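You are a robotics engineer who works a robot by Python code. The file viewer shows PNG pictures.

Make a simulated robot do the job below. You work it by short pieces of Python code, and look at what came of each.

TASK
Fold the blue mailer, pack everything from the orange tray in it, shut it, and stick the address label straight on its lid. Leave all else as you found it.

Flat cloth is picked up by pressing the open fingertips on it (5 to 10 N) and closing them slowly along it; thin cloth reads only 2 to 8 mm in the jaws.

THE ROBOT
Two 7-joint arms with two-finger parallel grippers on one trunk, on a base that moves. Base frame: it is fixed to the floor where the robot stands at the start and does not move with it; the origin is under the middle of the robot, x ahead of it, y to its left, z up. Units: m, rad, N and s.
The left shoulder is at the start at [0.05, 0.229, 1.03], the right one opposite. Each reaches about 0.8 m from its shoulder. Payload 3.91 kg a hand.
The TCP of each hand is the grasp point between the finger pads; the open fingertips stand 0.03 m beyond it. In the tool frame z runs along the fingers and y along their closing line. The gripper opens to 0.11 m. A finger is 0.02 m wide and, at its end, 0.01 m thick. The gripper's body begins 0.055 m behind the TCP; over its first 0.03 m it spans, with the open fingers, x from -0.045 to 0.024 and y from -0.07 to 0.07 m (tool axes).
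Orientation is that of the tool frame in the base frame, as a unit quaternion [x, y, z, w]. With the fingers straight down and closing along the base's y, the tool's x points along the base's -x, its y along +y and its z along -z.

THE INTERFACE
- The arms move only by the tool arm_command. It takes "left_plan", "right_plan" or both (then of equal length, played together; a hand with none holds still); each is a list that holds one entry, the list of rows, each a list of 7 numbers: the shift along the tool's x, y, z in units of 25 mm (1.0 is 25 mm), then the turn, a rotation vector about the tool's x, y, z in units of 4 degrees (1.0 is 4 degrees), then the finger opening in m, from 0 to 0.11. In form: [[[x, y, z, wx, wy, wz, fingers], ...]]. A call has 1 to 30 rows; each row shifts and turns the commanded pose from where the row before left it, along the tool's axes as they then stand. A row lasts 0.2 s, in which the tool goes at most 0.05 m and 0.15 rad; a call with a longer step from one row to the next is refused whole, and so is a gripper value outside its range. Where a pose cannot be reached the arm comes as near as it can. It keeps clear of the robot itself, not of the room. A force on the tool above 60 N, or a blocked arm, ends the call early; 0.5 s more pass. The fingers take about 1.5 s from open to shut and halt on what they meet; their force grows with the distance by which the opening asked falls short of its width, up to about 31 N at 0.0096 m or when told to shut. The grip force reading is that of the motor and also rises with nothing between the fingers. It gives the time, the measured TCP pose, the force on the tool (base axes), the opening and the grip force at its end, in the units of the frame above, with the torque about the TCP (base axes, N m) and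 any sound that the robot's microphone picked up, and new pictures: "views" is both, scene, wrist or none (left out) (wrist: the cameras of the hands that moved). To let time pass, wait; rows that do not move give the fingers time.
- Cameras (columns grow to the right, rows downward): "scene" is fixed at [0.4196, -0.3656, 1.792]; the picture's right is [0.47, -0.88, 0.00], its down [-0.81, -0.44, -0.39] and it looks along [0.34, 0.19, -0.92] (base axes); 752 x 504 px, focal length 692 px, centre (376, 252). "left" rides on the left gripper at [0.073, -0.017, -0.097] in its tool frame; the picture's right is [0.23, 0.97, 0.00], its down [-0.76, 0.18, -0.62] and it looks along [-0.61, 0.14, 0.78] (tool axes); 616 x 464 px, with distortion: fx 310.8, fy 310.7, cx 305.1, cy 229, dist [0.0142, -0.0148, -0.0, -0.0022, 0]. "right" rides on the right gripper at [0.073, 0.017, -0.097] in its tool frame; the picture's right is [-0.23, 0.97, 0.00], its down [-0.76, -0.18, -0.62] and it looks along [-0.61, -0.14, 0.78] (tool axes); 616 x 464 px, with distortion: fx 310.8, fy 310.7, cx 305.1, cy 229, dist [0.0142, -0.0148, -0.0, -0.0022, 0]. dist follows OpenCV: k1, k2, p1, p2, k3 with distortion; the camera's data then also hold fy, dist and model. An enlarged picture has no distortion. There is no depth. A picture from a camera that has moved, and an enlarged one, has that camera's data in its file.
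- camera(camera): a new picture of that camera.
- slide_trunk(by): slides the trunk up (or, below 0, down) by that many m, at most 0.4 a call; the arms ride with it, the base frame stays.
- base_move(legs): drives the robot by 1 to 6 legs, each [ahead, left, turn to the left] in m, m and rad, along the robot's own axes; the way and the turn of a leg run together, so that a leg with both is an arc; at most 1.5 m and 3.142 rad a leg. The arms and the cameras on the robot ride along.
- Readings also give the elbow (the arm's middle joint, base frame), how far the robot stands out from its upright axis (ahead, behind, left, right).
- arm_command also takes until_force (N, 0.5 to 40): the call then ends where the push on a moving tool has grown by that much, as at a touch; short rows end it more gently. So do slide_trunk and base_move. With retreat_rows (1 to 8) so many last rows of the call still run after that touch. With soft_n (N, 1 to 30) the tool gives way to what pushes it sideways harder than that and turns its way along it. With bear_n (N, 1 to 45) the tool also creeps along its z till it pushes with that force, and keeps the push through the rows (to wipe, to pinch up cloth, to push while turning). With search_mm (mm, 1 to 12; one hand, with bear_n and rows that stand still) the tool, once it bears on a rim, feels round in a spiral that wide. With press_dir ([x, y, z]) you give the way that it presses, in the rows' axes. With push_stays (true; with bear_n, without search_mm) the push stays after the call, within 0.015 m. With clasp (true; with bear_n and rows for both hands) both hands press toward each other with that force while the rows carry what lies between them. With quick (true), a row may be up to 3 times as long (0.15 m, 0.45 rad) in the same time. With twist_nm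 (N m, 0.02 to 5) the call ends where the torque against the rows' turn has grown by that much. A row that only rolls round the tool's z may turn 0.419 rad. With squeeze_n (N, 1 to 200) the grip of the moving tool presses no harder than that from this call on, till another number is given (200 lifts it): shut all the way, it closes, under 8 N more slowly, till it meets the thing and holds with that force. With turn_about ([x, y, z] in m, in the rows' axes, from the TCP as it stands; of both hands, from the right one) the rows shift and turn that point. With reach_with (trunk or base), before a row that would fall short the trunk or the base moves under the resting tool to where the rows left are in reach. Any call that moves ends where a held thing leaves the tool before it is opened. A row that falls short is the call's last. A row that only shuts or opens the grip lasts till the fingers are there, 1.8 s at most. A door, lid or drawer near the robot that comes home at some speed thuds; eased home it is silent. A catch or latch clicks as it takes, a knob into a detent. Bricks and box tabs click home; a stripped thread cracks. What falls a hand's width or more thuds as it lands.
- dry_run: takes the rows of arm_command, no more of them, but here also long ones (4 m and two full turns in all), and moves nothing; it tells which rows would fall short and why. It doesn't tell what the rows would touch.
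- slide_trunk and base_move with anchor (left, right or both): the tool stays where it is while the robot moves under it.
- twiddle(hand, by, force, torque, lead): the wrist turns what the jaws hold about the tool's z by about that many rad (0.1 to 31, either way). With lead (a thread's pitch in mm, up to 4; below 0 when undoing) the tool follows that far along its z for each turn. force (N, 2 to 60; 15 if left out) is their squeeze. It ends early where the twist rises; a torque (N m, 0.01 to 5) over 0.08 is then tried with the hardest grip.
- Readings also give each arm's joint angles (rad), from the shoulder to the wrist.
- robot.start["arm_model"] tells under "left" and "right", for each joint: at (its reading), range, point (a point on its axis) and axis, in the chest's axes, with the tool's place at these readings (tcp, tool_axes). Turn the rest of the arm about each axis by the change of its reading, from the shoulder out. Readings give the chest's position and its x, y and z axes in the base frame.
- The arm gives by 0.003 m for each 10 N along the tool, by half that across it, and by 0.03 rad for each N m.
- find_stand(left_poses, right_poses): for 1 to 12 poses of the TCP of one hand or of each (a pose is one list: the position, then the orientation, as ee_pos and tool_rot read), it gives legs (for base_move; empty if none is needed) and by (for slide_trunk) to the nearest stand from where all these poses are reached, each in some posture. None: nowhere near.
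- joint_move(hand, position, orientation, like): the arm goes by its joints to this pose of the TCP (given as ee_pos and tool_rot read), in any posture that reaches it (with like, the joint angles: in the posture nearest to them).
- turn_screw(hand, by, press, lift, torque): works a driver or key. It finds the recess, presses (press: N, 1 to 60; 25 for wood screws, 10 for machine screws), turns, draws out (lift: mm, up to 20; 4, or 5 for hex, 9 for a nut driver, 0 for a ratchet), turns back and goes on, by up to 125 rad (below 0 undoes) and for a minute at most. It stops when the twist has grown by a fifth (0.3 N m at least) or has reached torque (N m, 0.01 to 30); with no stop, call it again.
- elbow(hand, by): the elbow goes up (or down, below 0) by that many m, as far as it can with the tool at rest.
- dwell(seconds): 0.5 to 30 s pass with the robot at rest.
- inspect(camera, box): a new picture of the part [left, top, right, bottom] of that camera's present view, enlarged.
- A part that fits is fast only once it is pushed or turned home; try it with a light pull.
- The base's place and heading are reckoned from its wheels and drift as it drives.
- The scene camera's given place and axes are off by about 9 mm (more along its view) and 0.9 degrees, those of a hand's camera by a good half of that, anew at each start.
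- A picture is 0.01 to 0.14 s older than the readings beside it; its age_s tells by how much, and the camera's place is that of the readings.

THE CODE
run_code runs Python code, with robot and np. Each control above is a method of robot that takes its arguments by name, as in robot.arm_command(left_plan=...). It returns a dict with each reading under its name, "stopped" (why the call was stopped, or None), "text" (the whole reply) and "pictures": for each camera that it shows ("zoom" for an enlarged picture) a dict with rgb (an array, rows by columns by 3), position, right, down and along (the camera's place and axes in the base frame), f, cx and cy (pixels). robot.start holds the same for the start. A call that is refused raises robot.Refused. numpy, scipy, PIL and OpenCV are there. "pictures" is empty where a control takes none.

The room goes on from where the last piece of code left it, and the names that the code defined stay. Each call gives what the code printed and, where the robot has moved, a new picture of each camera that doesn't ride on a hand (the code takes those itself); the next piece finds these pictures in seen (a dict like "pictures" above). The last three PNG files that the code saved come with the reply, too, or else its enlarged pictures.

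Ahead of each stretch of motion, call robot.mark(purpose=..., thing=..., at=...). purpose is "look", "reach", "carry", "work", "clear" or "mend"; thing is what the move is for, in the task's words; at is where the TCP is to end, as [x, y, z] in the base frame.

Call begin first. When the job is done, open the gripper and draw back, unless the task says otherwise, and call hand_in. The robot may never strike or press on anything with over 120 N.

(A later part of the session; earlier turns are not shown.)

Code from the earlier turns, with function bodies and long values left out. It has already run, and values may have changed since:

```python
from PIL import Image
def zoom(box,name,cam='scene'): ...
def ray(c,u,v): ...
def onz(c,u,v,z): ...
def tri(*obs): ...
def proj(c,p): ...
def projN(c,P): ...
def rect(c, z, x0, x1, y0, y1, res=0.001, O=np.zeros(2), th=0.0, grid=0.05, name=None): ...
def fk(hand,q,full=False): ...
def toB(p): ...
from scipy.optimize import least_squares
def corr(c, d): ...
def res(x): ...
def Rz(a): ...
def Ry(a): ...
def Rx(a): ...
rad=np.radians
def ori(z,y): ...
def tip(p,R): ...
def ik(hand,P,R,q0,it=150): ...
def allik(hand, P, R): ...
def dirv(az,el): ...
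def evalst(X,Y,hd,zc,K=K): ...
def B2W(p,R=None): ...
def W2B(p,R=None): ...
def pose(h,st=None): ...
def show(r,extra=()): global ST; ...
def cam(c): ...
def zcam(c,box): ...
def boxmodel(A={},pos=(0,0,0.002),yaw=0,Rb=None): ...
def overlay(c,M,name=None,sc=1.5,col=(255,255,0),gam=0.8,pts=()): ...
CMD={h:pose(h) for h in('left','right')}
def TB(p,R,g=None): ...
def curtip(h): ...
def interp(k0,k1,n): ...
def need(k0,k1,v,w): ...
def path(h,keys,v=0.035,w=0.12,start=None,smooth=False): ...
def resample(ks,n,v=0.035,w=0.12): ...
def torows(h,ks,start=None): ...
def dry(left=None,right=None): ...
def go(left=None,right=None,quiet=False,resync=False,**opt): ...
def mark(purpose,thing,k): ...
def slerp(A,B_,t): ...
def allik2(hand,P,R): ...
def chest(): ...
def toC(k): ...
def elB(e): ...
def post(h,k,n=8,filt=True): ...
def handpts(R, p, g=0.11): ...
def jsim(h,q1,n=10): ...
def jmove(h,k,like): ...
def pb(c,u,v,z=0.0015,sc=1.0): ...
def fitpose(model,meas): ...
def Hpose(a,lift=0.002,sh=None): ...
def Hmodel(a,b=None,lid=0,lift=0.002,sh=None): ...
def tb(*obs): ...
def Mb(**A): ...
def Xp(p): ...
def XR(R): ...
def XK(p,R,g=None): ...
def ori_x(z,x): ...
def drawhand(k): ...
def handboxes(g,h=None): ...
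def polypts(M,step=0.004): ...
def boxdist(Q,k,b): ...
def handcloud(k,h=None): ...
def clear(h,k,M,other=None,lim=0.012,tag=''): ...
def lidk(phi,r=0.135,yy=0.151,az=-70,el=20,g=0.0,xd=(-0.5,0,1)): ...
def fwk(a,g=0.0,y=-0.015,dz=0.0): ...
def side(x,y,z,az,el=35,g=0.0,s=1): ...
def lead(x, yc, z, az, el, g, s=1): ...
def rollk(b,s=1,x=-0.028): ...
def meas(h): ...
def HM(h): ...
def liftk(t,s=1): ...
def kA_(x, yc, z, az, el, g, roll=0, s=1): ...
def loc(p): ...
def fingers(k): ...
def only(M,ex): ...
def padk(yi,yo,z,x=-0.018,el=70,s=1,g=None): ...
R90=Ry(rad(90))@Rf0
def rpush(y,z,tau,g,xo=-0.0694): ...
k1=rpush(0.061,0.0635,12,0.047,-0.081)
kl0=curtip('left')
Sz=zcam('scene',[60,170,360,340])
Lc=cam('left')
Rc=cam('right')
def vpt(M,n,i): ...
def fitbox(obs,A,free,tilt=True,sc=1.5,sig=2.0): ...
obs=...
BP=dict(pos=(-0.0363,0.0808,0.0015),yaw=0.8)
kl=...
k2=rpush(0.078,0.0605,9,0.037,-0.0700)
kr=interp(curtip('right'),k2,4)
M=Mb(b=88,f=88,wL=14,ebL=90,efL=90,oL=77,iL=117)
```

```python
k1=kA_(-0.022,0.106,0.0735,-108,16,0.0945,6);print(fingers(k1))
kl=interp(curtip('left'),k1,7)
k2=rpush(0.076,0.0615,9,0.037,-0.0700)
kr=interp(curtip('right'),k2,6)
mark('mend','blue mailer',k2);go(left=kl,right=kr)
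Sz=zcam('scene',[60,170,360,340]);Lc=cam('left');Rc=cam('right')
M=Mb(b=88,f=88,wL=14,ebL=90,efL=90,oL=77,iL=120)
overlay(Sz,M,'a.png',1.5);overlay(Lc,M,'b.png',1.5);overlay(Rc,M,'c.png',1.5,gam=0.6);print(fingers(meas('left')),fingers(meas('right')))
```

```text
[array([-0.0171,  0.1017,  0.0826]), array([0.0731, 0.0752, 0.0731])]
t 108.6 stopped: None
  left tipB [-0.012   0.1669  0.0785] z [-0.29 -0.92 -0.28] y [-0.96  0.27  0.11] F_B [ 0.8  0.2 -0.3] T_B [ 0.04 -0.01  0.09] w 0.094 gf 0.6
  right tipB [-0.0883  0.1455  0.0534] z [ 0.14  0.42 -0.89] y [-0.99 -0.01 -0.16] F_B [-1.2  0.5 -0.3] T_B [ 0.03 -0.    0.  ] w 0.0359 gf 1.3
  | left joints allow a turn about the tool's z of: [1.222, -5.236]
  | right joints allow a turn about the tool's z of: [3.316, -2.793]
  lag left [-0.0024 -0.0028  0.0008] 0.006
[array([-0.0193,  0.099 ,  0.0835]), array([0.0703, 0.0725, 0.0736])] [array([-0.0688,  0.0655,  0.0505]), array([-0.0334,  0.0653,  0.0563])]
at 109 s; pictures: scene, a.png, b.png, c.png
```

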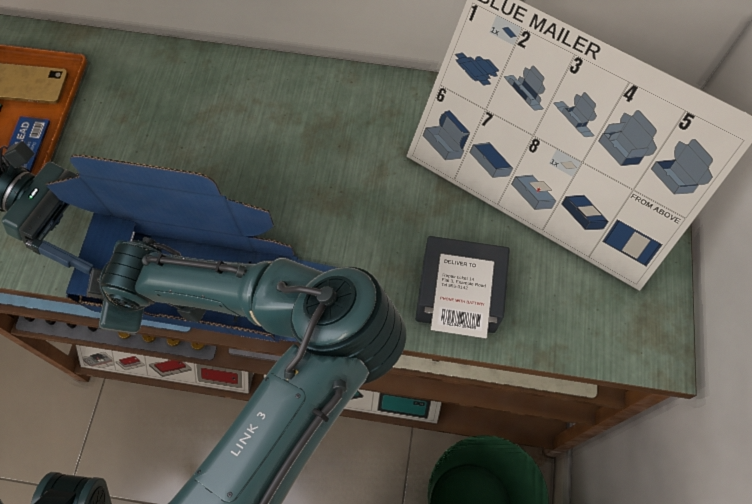

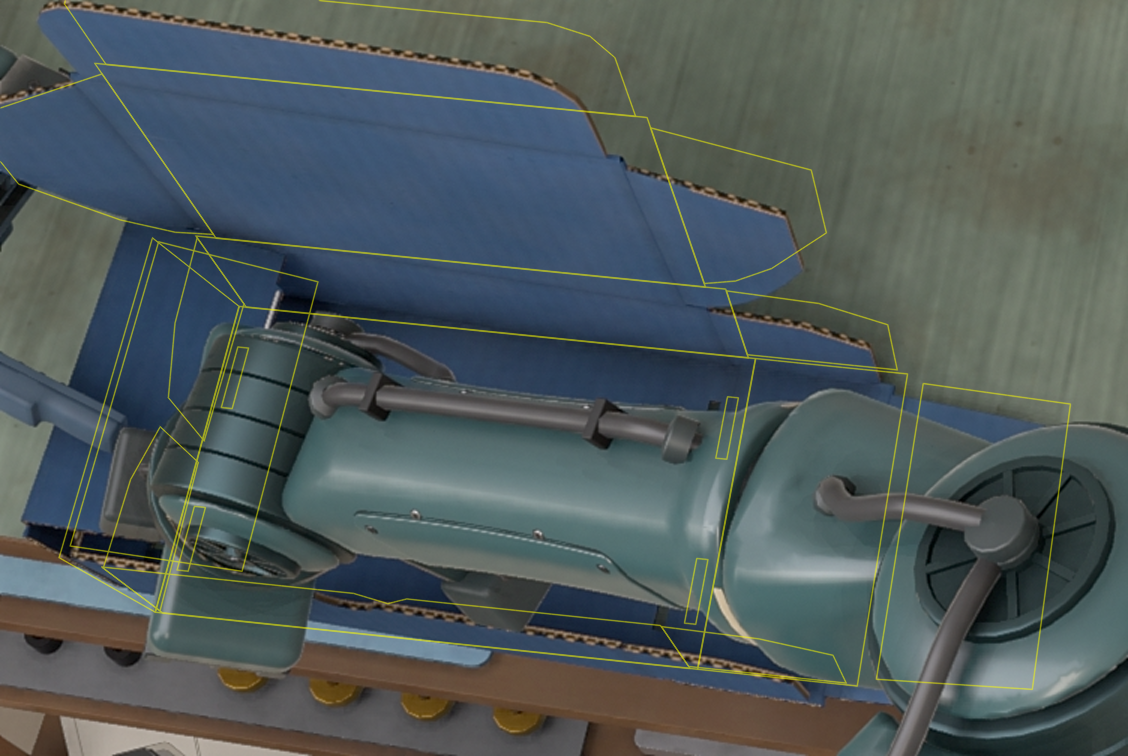

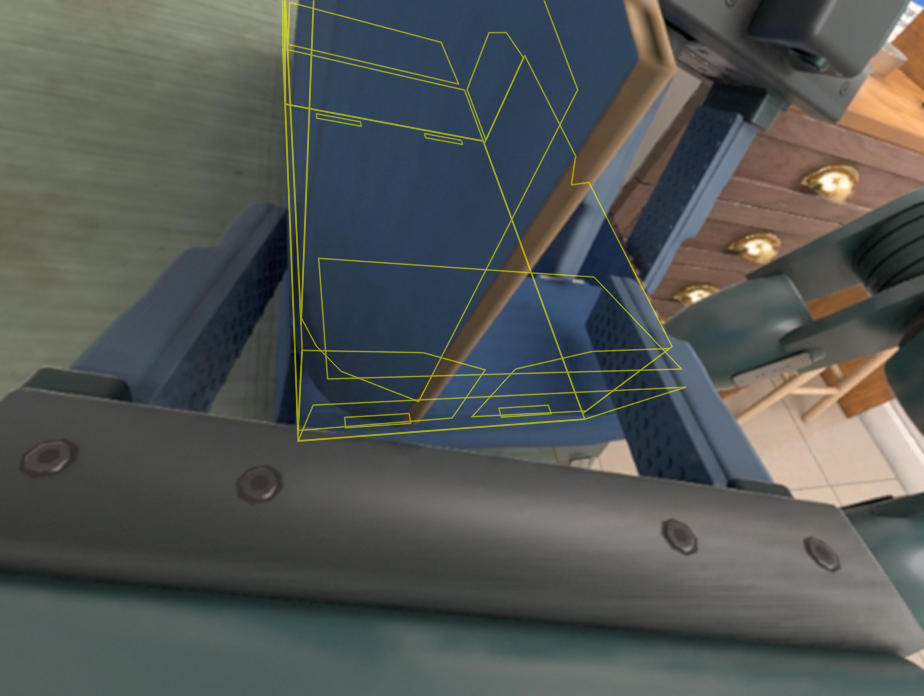

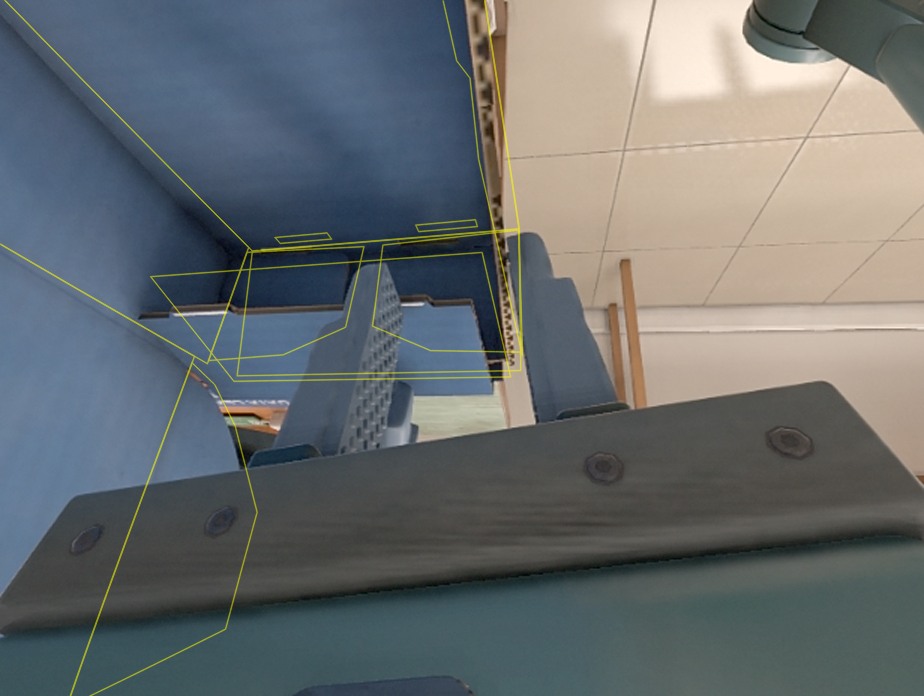

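```python
BP=dict(pos=(-0.035,0.088,0.0015),yaw=-2.5)
CMD['right']=pose('right');CMD['left']=pose('left')
print(fingers(curtip('left')),fingers(curtip('right')))
kl=path('left',[kA_(-0.012,0.11,0.085,-102,17,0.11,6),kA_(0.012,0.135,0.092,-94,20,0.11,6),kA_(0.022,0.175,0.10,-90,28,0.11,3),kA_(0.0,0.185,0.15,-90,45,0.08,0)],smooth=True,v=0.012,w=0.08)
def sideR(x,y,z,az,el=40,g=0.0):
    d=dirv(-az,el);return XK([x,-y,z],ori_x(d,[-1,0,0]),g)
kr0=curtip('right')
kr=path('right',[rpush(0.04,0.066,15,0.07,-0.098),rpush(0.0,0.12,8,0.06,-0.09),XK([-0.04,-0.10,0.14],slerp(R90,sideR(0,0,0,-78)[1],0.45),0.03)],smooth=True,v=0.014,w=0.08)
n=max(len(kl),len(kr));print(len(kl),len(kr));kl=resample([curtip('left')]+kl,n);kr=resample([curtip('right')]+kr,n)
dry(left=kl,right=kr)
mark('mend','blue mailer',kl[-1]);go(left=kl,right=kr)
Sz=zcam('scene',[0,120,380,375]);Lc=cam('left');Rc=cam('right')
M=Mb(b=62,f=58,wL=14,ebL=82,efL=86,oL=50,iL=60)
overlay(Sz,M,'a.png',1.5);overlay(Lc,M,'b.png',1.5);overlay(Rc,M,'c.png',1.5)
```

```text
[array([-0.0262,  0.0905,  0.0835]), array([0.0653, 0.0691, 0.0735])] [array([-0.074 ,  0.0542,  0.0504]), array([-0.0375,  0.0561,  0.0564])]
15 17
dry: every row is in reach
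t 112.5 stopped: None
  left tipB [0.0206 0.2675 0.157 ] z [-0.03 -0.7  -0.71] y [-1.    0.05 -0.01] F_B [ 0.5 -0.5 -0.5] T_B [-0.02 -0.02 -0.01] w 0.0798 gf 0.0
  right tipB [-0.0786 -0.0109  0.1399] z [ 0.03  0.62 -0.78] y [-0.73  0.55  0.41] F_B [ 0.5 -1.7  1.1] T_B [0.03 0.01 0.02] w 0.03 gf 0.0
  | left joints allow a turn about the tool's z of: [1.745, -4.712]
  | right joints allow a turn about the tool's z of: [3.665, -2.793]
  lag left [ 0.0028  0.0037 -0.    ] 0.006
at 112 s; pictures: scene, a.png, b.png, c.png
```

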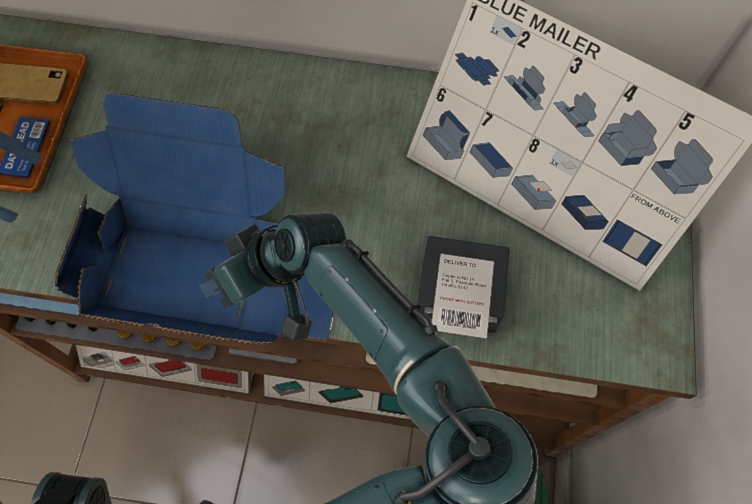

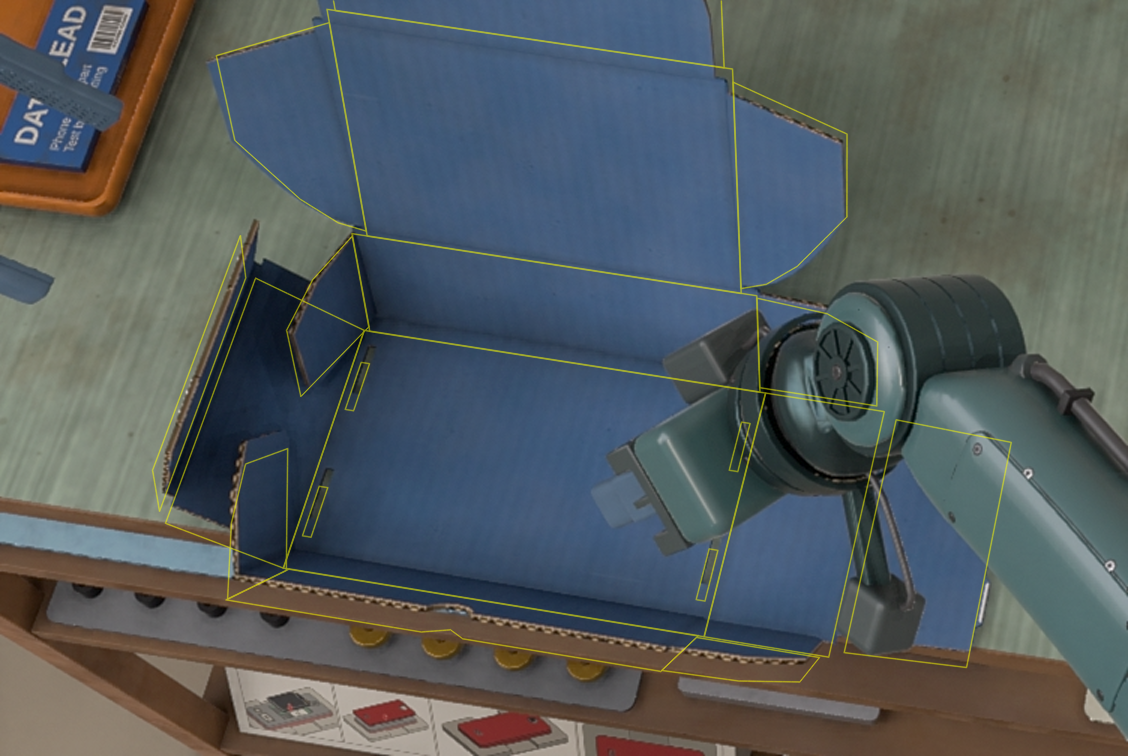

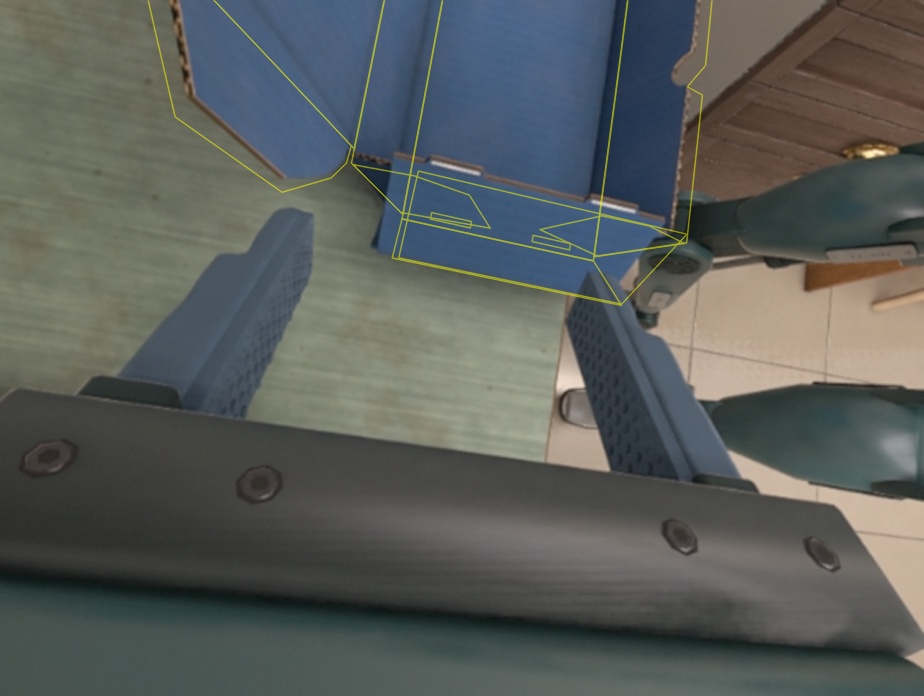

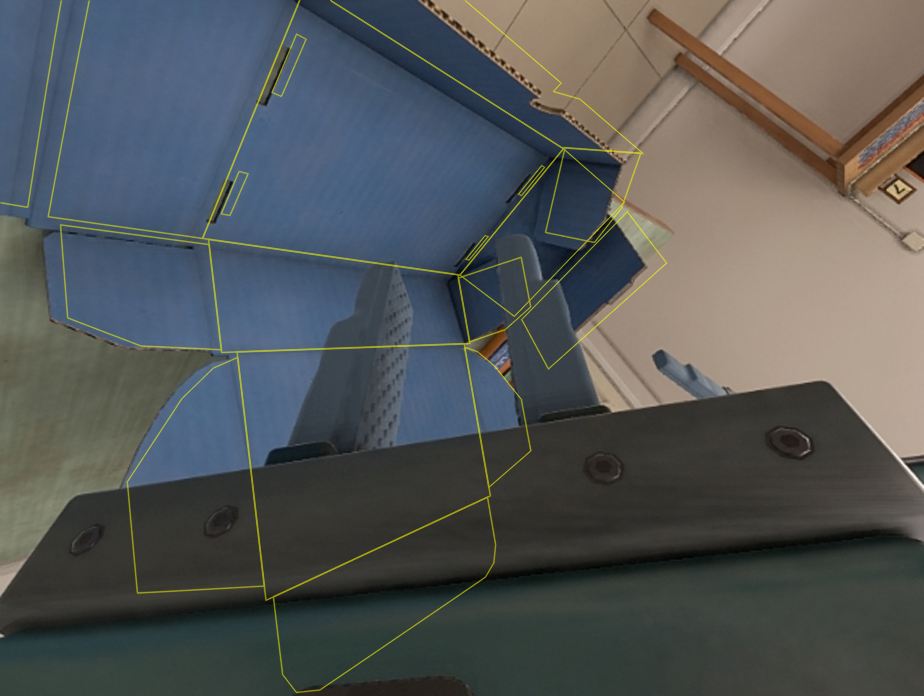

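```python
obs=[(Sz,'slotL1','c',(367,370)),(Sz,'slotL-1','c',(321,494)),(Sz,'iR',3,(973,653)),(Sz,'f',2,(237,575)),(Sz,'b',2,(355,228)),(Sz,'iL',2,(256,221)),(Sz,'iL',1,(254,265)),
(Rc,'slotR-1','c',(275,77)),(Rc,'slotR1','c',(222,202)),(Rc,'slotL-1','c',(520,185)),(Rc,'slotL1','c',(467,246)),(Rc,'f',2,(622,166)),(Rc,'iL',3,(645,263)),
(Lc,'f',3,(686,86)),(Lc,'iL',2,(395,153)),(Lc,'iL',3,(668,218)),(Lc,'oL',2,(373,246))]
x,M=fitbox(obs,dict(b=64,f=60,wL=14,ebL=82,efL=86,oL=50,iL=65),['f','oL','iL','b'],tilt=False)
overlay(Sz,M,'a.png',1.5);overlay(Lc,M,'b.png',1.5);overlay(Rc,M,'c.png',1.5);
```

```text
pos [-0.0264  0.0852  0.0009] roll,pitch,yaw [ 0.  -0.  -2.8] {'f': 60.9, 'oL': 50.3, 'iL': 62.4, 'b': 69.6} res px [ 1.  4.  1.  1.  1.  3.  5.  3.  3.  4.  9.  7. 10.  1.  3.  2.  3.]
at 112 s; pictures: a.png, b.png, c.png
```

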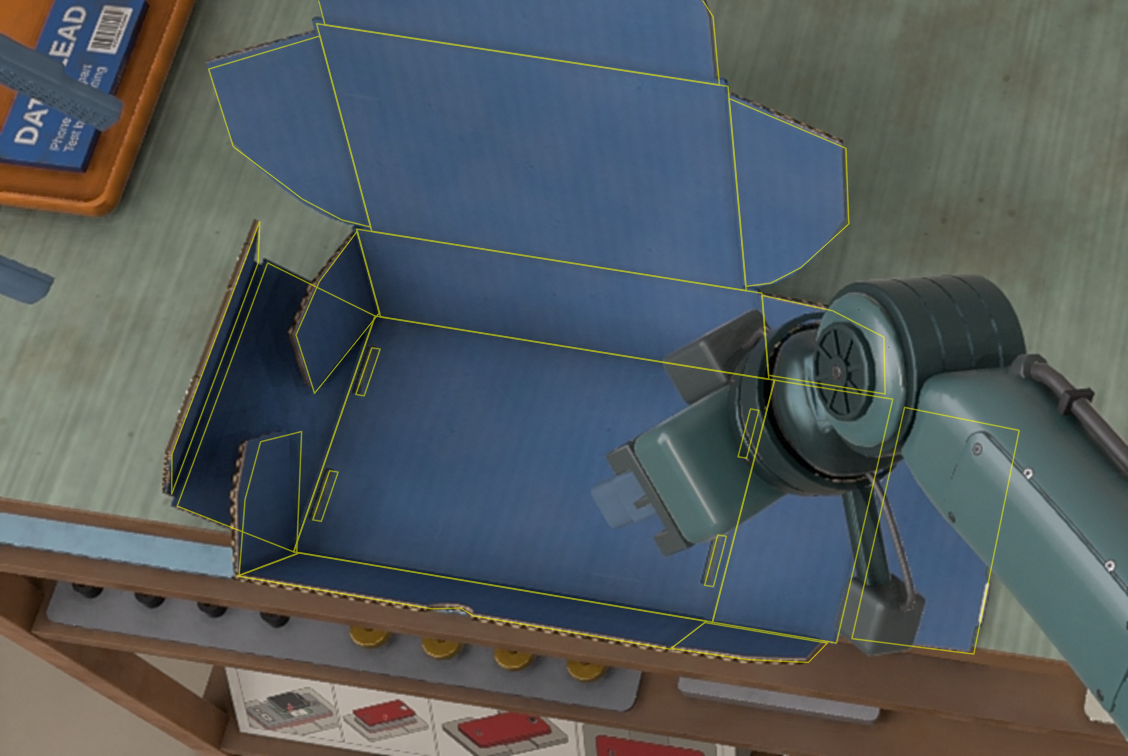

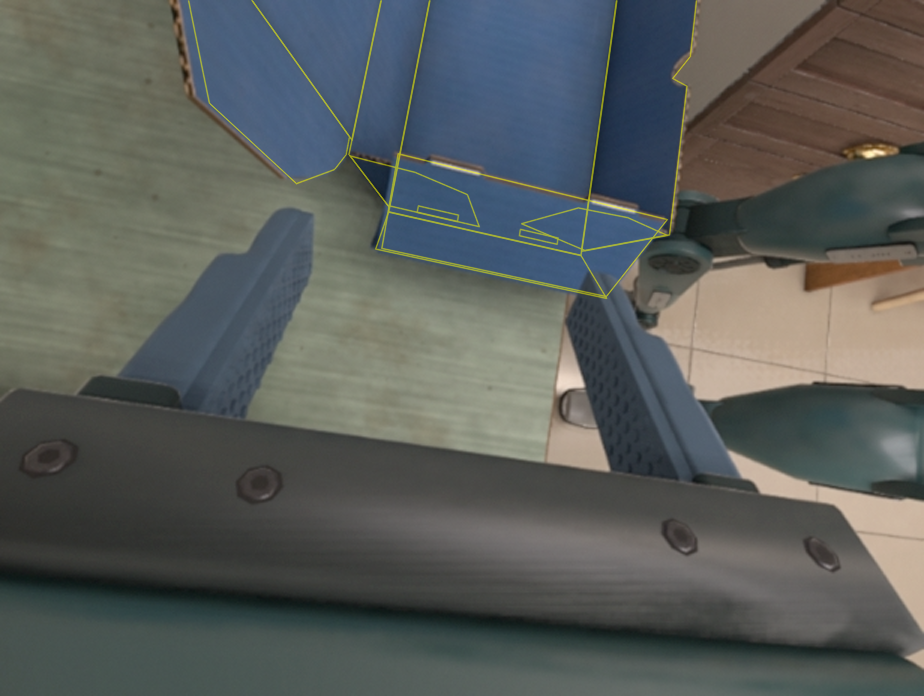

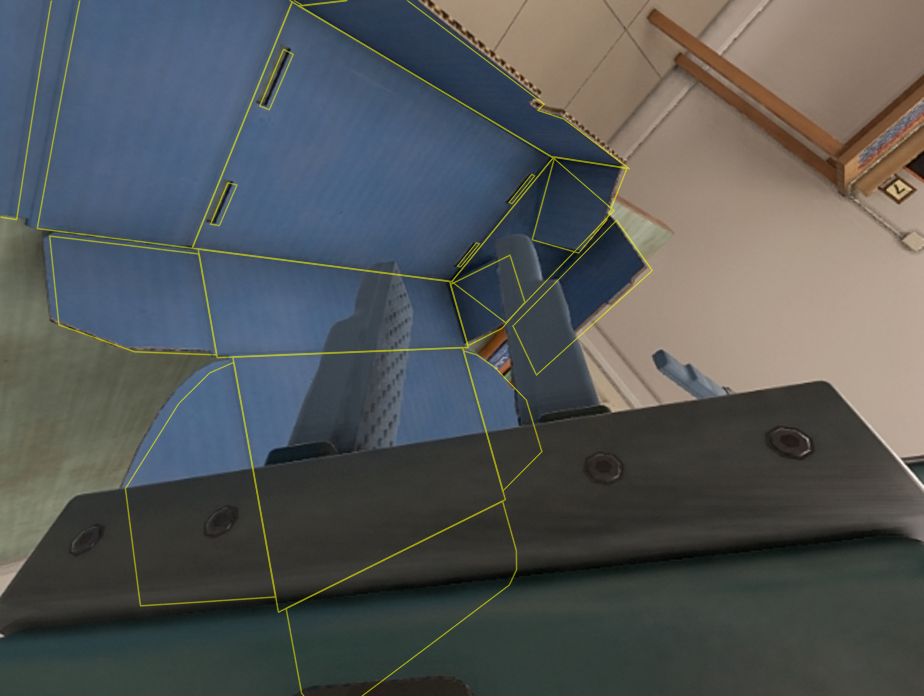

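```python
BP=dict(pos=(-0.0264,0.0852,0.0015),yaw=-2.8)
A0=dict(f=59,b=66,efL=80,ebL=80,oL=50,iL=62,wL=13)
M=Mb(**A0)
cs=cam('scene');cl=cam('left');cr=cam('right')
overlay(cl,M,'l.png');overlay(cr,M,'r.png')
zs=zcam('scene',[60,100,420,400]);overlay(zs,M,'s.png',sc=1.5)
print(zs['rgb'].shape)
```

```text
(504, 752, 3)
at 112 s; pictures: l.png, r.png, s.png
```

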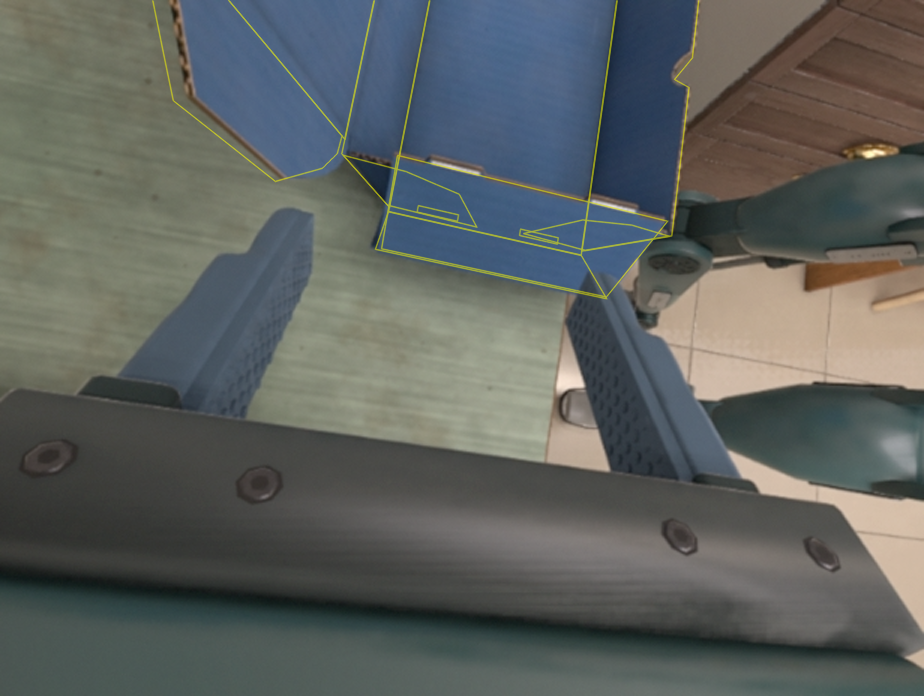

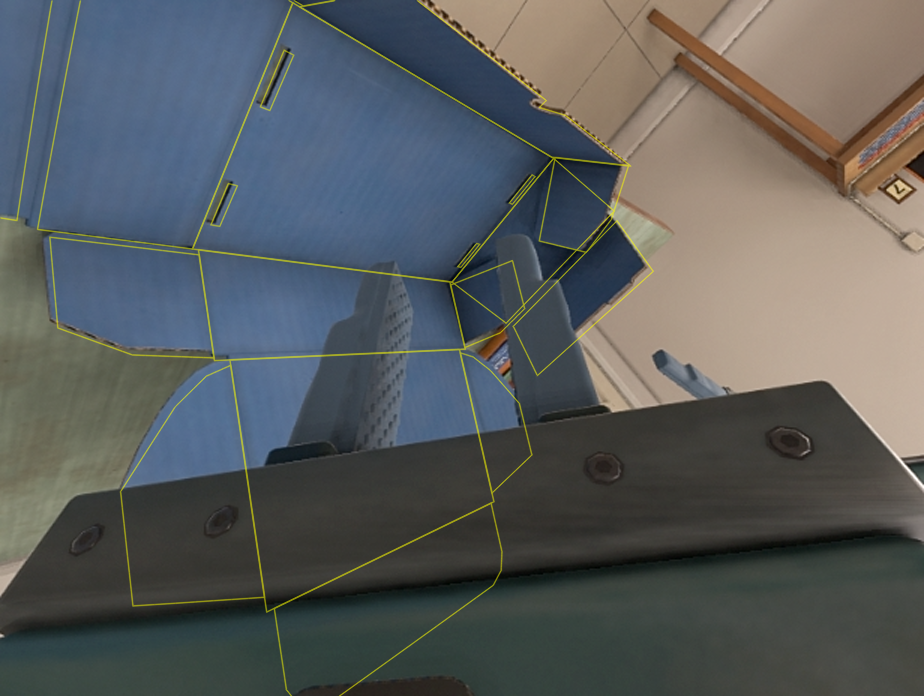

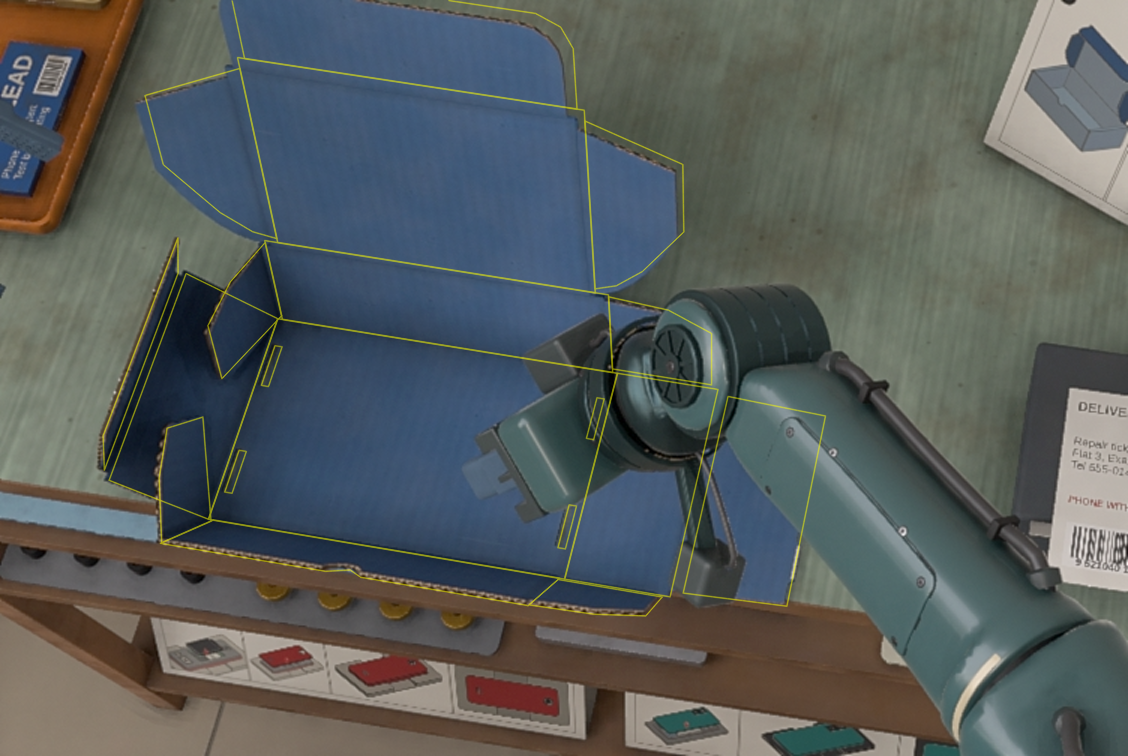

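```python
Image.fromarray(cs['rgb']).resize((1128,756),Image.BICUBIC).save('a.png')
zp=zcam('scene',[360,170,540,350]);Image.fromarray(zp['rgb']).save('b.png');print(zp['rgb'].shape)
print(W2B(cs['position']))
for h in('left','right'):
    k=meas(h);print(h,loc(k[0]).round(3),(Rz(rad(-BP['yaw']))@k[1]).round(2).T.tolist(),k[2])
```

```text
(504, 752, 3)
[-0.3687 -0.2449  0.9849]
left [0.038 0.184 0.157] [[-0.0, -0.71, 0.71], [-1.0, -0.0, -0.01], [0.01, -0.71, -0.71]] 0.0798
right [-0.047 -0.099  0.14 ] [[-0.66, -0.59, -0.46], [-0.75, 0.51, 0.41], [-0.01, 0.62, -0.78]] 0.03
at 112 s; pictures: a.png, b.png
```

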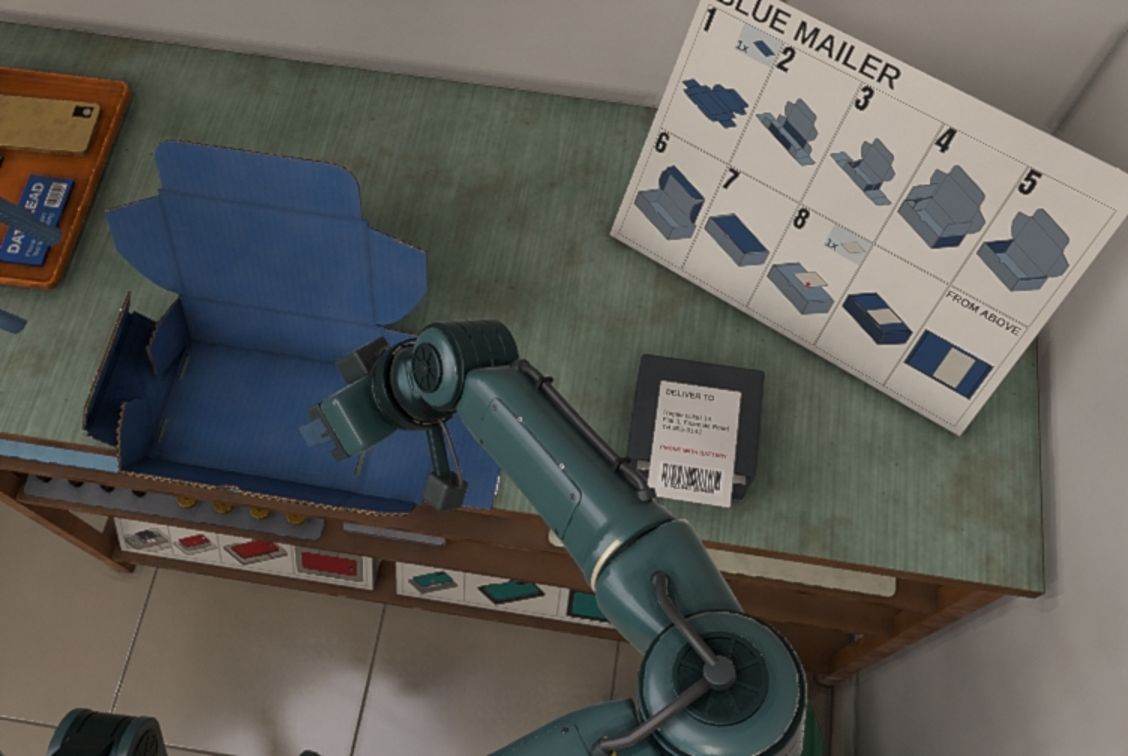

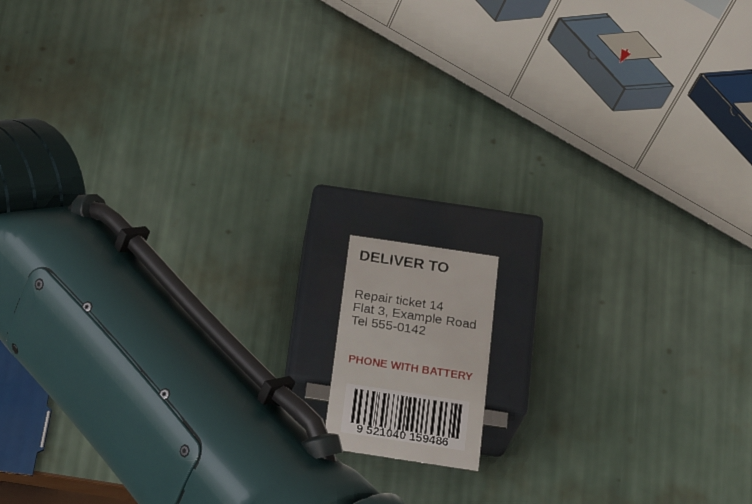

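```python
print('bottom',pb(zp,512,455,-0.001))
for z in(0.04,0.06,0.08,0.1): print(z,pb(zp,526,413,z),pb(zp,316,185,z),pb(zp,543,217,z),pb(zp,287,378,z))
R90L=ori_x(dirv(-90,65),[0,0,1])
def fwL(a,s=0.019,y=0.015,g=0.03,off=0.0):
    Q=Ry(rad(a-90));return XK(np.array([-0.0665,y,0.0015])+Q@np.array([off,0,s]),Q@R90L,g)
k=fwL(59);print(loc(k[0]),k[1][:,2])
KL=[fwL(59,0.10,0.06,0.04),fwL(59,0.06,0.034,0.035),fwL(59,0.019,0.015,0.03)]
pl=path('left',KL,smooth=True)
for i,k in enumerate(pl): clear('left',k,M,meas('right'),0.015,str(i))
dry(left=pl+[fwL(a,g=0) for a in(65,75,85,90)])
```

```text
bottom [-0.0556 -0.3984 -0.001 ]
0.04 [-0.0455 -0.3981  0.04  ] [ 0.0687 -0.2802  0.04  ] [ 0.0649 -0.4019  0.04  ] [-0.0416 -0.2751  0.04  ]
0.06 [-0.0523 -0.3948  0.06  ] [ 0.0594 -0.2794  0.06  ] [ 0.0557 -0.3986  0.06  ] [-0.0485 -0.2745  0.06  ]
0.08 [-0.0592 -0.3916  0.08  ] [ 0.0502 -0.2787  0.08  ] [ 0.0466 -0.3953  0.08  ] [-0.0555 -0.2738  0.08  ]
0.1 [-0.066  -0.3883  0.1   ] [ 0.0409 -0.2779  0.1   ] [ 0.0374 -0.392   0.1   ] [-0.0624 -0.2732  0.1   ]
[-0.0763  0.015   0.0178] [ 0.4456 -0.4449 -0.7769]
0 bench 137 | 
1 bench 123 | 
2 bench 111 | f1-iL 4
3 bench 102 | f2-iL 12
4 bench 97 | 
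5 bench 94 | 
6 bench 81 | 
7 bench 52 | 
8 bench 23 | f1-f 15, g1-f 15, body-f 15
dry: every row is in reach
at 112 s; pictures: scene
```

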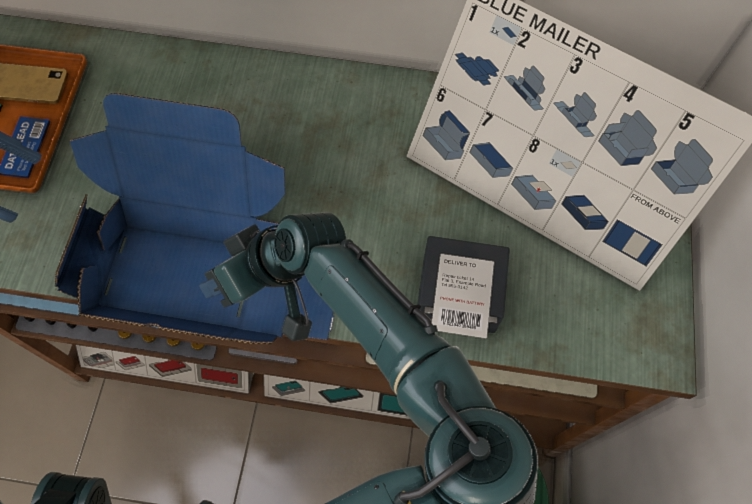

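```python
def minang(h,k,A,key,a0,a1=175,parts=('f1','f2','g1','g2','body'),th=0.0015):
    # smallest angle >= a0 at which panel `key` is clear of the hand
    hb=handboxes(k[2],h)
    for a in np.arange(a0,a1,1.0):
        Q=polypts({key:Mb(**{**A,key:a})[key]})[key]
        if min(boxdist(Q,k,hb[n]) for n in parts)>=th: return a
    return a1
EB=[sideR(0.121,0.137,0.022,-77),sideR(0.075,0.138,0.027,-77),sideR(0.042,0.13,0.029,-77),sideR(0.031,0.10,0.029,-77),sideR(0.043,0.074,0.029,-77),sideR(0.057,0.066,0.029,-77)]
for b in(64,75):
    A=dict(A0,f=90,b=b);a=0;print('b',b)
    for k in path('right',EB[1:],v=0.012,start=EB[0]):
        a=minang('right',k,A,'ebR',a)
        clear('right',k,only(Mb(**{**A,'ebR':a}),['ebR']),fwL(90,g=0.003),0.008,'%s ear %d'%(loc(k[0]).round(3),a))
```

```text
b 64
[ 0.109 -0.137  0.023] ear 0 bench 16 | 
[ 0.098 -0.138  0.024] ear 15 bench 17 | 
[ 0.086 -0.138  0.026] ear 27 bench 18 | 
[ 0.075 -0.138  0.027] ear 39 bench 19 | 
[ 0.064 -0.135  0.028] ear 51 bench 20 | 
[ 0.053 -0.133  0.028] ear 63 bench 21 | 
[ 0.042 -0.13   0.029] ear 71 bench 21 | 
[ 0.038 -0.12   0.029] ear 84 bench 21 | 
[ 0.035 -0.11   0.029] ear 95 bench 21 | 
[ 0.031 -0.1    0.029] ear 107 bench 21 | 
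[ 0.035 -0.091  0.029] ear 121 bench 21 | 
[ 0.039 -0.083  0.029] ear 133 bench 21 | 
[ 0.043 -0.074  0.029] ear 144 bench 21 | 
[ 0.05  -0.07   0.029] ear 154 bench 21 | 
[ 0.057 -0.066  0.029] ear 167 bench 21 | 
b 75
[ 0.109 -0.137  0.023] ear 0 bench 16 | body-wR 5
[ 0.098 -0.138  0.024] ear 1 bench 17 | body-wR 7
[ 0.086 -0.138  0.026] ear 15 bench 18 | 
[ 0.075 -0.138  0.027] ear 29 bench 19 | 
[ 0.064 -0.135  0.028] ear 45 bench 20 | 
[ 0.053 -0.133  0.028] ear 60 bench 21 | 
[ 0.042 -0.13   0.029] ear 70 bench 21 | 
[ 0.038 -0.12   0.029] ear 83 bench 21 | 
[ 0.035 -0.11   0.029] ear 95 bench 21 | 
[ 0.031 -0.1    0.029] ear 110 bench 21 | 
[ 0.035 -0.091  0.029] ear 124 bench 21 | 
[ 0.039 -0.083  0.029] ear 139 bench 21 | 
[ 0.043 -0.074  0.029] ear 150 bench 21 | 
[ 0.05  -0.07   0.029] ear 161 bench 21 | 
[ 0.057 -0.066  0.029] ear 173 bench 21 | f1-b 7, f2-b 6, body-wR 4
at 112 s; pictures: none, as the robot has not moved
```

```python
KL=[XK([-0.05,0.14,0.15],slerp(Rz(rad(-BP['yaw']))@curtip('left')[1],Ry(rad(-31))@R90L,0.5),0.055),fwL(59,0.10,0.058,0.04),fwL(59,0.06,0.034,0.035),fwL(59,0.019,0.015,0.03)]
pl=path('left',KL,smooth=True)
Rr=Rz(rad(-BP['yaw']))@curtip('right')[1]
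k1=sideR(0.03,0.19,0.09,-80);k1=(k1[0],slerp(curtip('right')[1],k1[1],0.6),0.01)
KR=[k1,sideR(0.123,0.20,0.03,-77),EB[0]]
pr=path('right',KR,smooth=True)
print(len(pl),len(pr))
for i,k in enumerate(pl): clear('left',k,M,pr[min(i,len(pr)-1)],0.015,'L%d'%i)
for i,k in enumerate(pr): clear('right',k,M,None,0.015,'R%d'%i)
EB[-1]=sideR(0.058,0.066,0.029,-77)
RT=[sideR(0.036,0.09,0.029,-78),sideR(0.025,0.16,0.029,-82),sideR(-0.02,0.20,0.029,-86),sideR(-0.098,0.198,0.027,-90),sideR(-0.096,0.146,0.025,-90)]
EF=[sideR(-0.05,0.147,0.025,-90),sideR(-0.024,0.13,0.025,-90),sideR(-0.019,0.10,0.025,-92),sideR(-0.027,0.078,0.025,-95),sideR(-0.043,0.066,0.025,-98)]
A=dict(A0,f=90,b=64,ebR=82);a=0
for k in path('right',RT,start=EB[-1],smooth=True): clear('right',k,only(Mb(**A),['ebR']),fwL(90,g=0.003),0.012,'T %s'%loc(k[0]).round(3))
for k in path('right',EF,v=0.012,start=RT[-1]):
    a=minang('right',k,A,'efR',a)
    clear('right',k,only(Mb(**{**A,'efR':a}),['efR']),fwL(90,g=0.003),0.008,'%s ear %d'%(loc(k[0]).round(3),a))
dry(right=pr+path('right',EB[1:]+RT+EF,start=EB[0]))
```

```text
9 9
L0 bench 145 | 
L1 bench 138 | 
L2 bench 130 | 
L3 bench 120 | 
L4 bench 111 | 
L5 bench 101 | 
L6 bench 83 | 
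L7 bench 53 | 
L8 bench 23 | f1-f 15, g1-f 15, body-f 15
R0 bench 115 | 
R1 bench 104 | 
R2 bench 93 | 
R3 bench 81 | 
R4 bench 67 | 
R5 bench 51 | 
R6 bench 33 | 
R7 bench 19 | 
R8 bench 14 | body-wR 6
T [ 0.038 -0.093  0.029] bench 21 | 
T [ 0.03  -0.126  0.029] bench 22 | 
T [ 0.02  -0.159  0.029] bench 22 | 
T [-0.003 -0.184  0.029] bench 22 | 
T [-0.035 -0.197  0.029] bench 22 | 
T [-0.069 -0.198  0.028] bench 21 | 
T [-0.096 -0.18   0.026] bench 28 | 
T [-0.096 -0.146  0.025] bench 27 | 
[-0.084 -0.146  0.025] ear 0 bench 25 | 
[-0.073 -0.146  0.025] ear 9 bench 19 | 
[-0.061 -0.147  0.025] ear 25 bench 18 | 
[-0.05  -0.147  0.025] ear 38 bench 18 | 
[-0.041 -0.141  0.025] ear 52 bench 18 | 
[-0.033 -0.136  0.025] ear 63 bench 18 | 
[-0.024 -0.13   0.025] ear 71 bench 18 | 
[-0.022 -0.12   0.025] ear 82 bench 18 | 
[-0.021 -0.11   0.025] ear 95 bench 18 | 
[-0.019 -0.1    0.025] ear 109 bench 18 | 
[-0.023 -0.089  0.025] ear 126 bench 18 | 
[-0.027 -0.078  0.025] ear 140 bench 18 | 
[-0.035 -0.072  0.025] ear 153 bench 18 | 
[-0.043 -0.066  0.025] ear 165 bench 18 | 
dry: every row is in reach
at 112 s; pictures: scene
```

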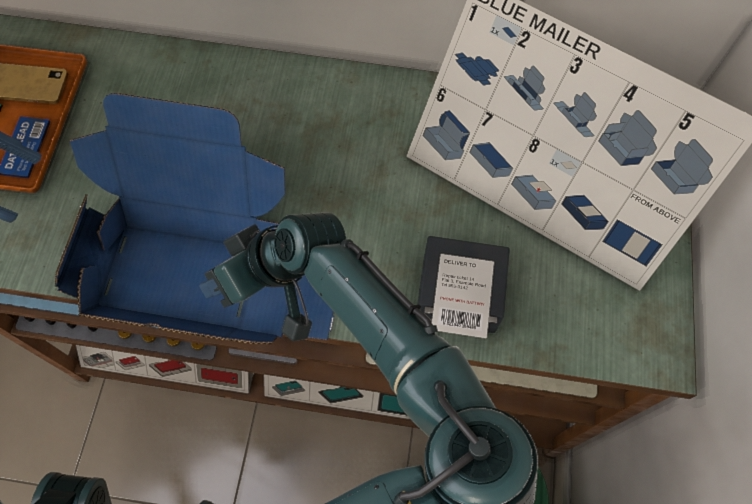

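```python
EB[0]=sideR(0.120,0.142,0.021,-77)
KR=[k1,sideR(0.123,0.20,0.03,-77),EB[0]]
pr=path('right',KR,smooth=True)
mark('reach','blue mailer front wall and right back ear',KL[-1])
r=go(left=pl,right=pr)
cl=cam('left');cr=cam('right');cs=cam('scene')
overlay(cl,M,'l.png');overlay(cr,M,'r.png')
```

```text
t 115.5 stopped: None
  left tipB [-0.1021  0.1076  0.0184] z [ 0.44 -0.45 -0.78] y [-0.86  0.04 -0.51] F_B [-0.1 -0.9 -0.1] T_B [-0.01  0.04 -0.01] w 0.0297 gf 0.1
  right tipB [ 0.0893 -0.0586  0.0201] z [ 0.2   0.74 -0.64] y [0.03 0.65 0.76] F_B [-0.7 -1.  -0.4] T_B [-0.01 -0.01  0.01] w 0.0001 gf 24.0
  | left joints allow a turn about the tool's z of: [4.014, -3.316]
  | right joints allow a turn about the tool's z of: [3.316, -2.793]
  lag left [-0.0001  0.0037  0.0007] 0.007
  lag right [ 0.003   0.0037 -0.001 ] 0.009
at 115 s; pictures: scene, l.png, r.png
```

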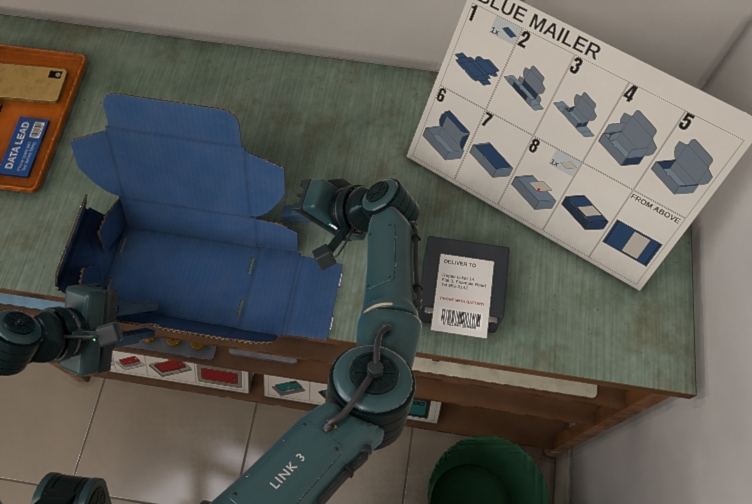

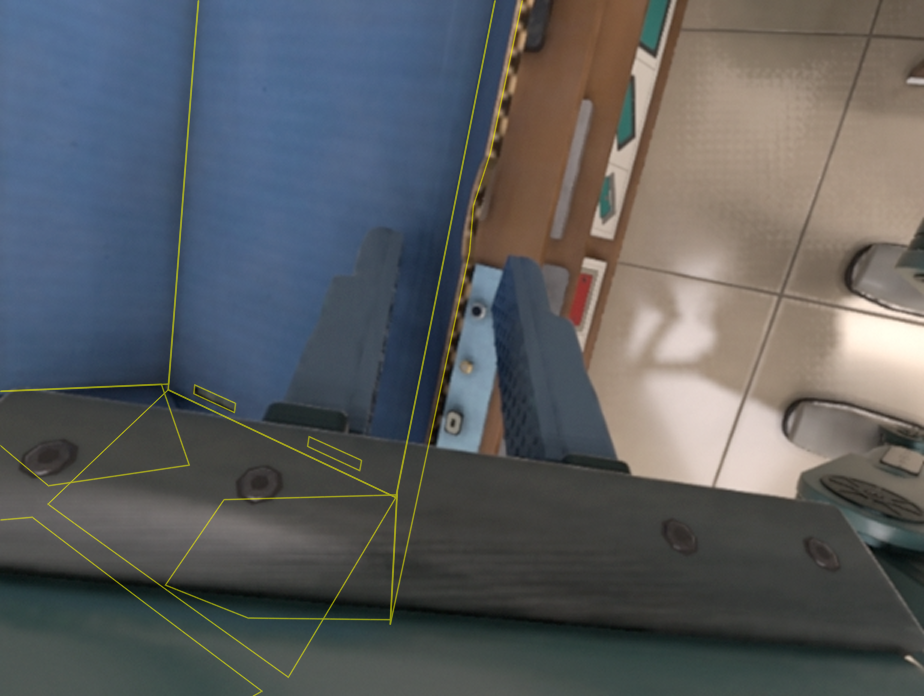

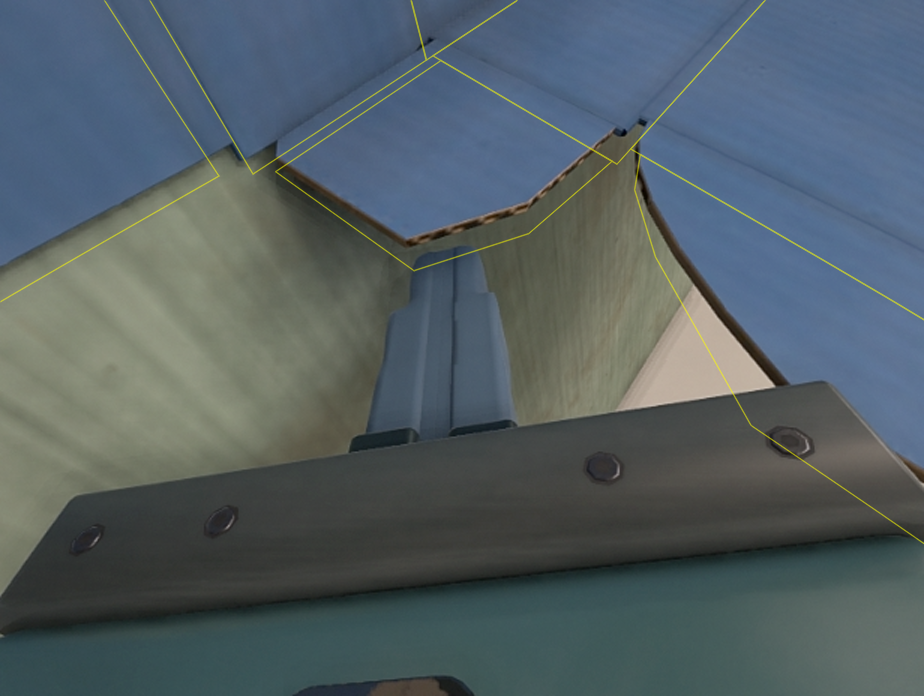

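```python
for h in('left','right'): CMD[h]=pose(h)
yL=0.0187
mark('work','blue mailer front wall',fwL(90,y=yL))
r=go(left=[fwL(59,y=yL,g=0.0)],quiet=True,squeeze_n=200)
print(r['left_gripper_width'],r['left_grasp_force'],r['left_force'])
r=go(left=[fwL(a,y=yL,g=0.0) for a in(63,68,74,80,85,88,89)])
cl=cam('left');cr=cam('right');cs=cam('scene')
M=Mb(**dict(A0,f=89,b=68))
overlay(cl,M,'l.png');overlay(cr,M,'r.png')
zs=zcam('scene',[30,80,390,370]);overlay(zs,M,'s.png',sc=1.5)
```

```text
lag left [ 0.002  -0.0001 -0.0012] 0.007
0.0028 31.2 [0.2, 0.0, 0.2]
t 118.1 stopped: None
  left tipB [-0.0913  0.1048  0.0195] z [ 0.   -0.42 -0.91] y [-1.    0.05 -0.02] F_B [-0.4  0.9  0.4] T_B [ 0.01 -0.11 -0.01] w 0.0026 gf 31.0
  right tipB [ 0.0893 -0.0589  0.0204] z [ 0.2   0.74 -0.64] y [0.03 0.65 0.76] F_B [-0.1  0.1 -0.4] T_B [ 0.    0.03 -0.01] w 0.0001 gf 24.1
  | left joints allow a turn about the tool's z of: [2.793, -3.142]
  lag left [ 0.0007 -0.0024 -0.001 ] 0.007
at 118 s; pictures: scene, l.png, r.png, s.png
```

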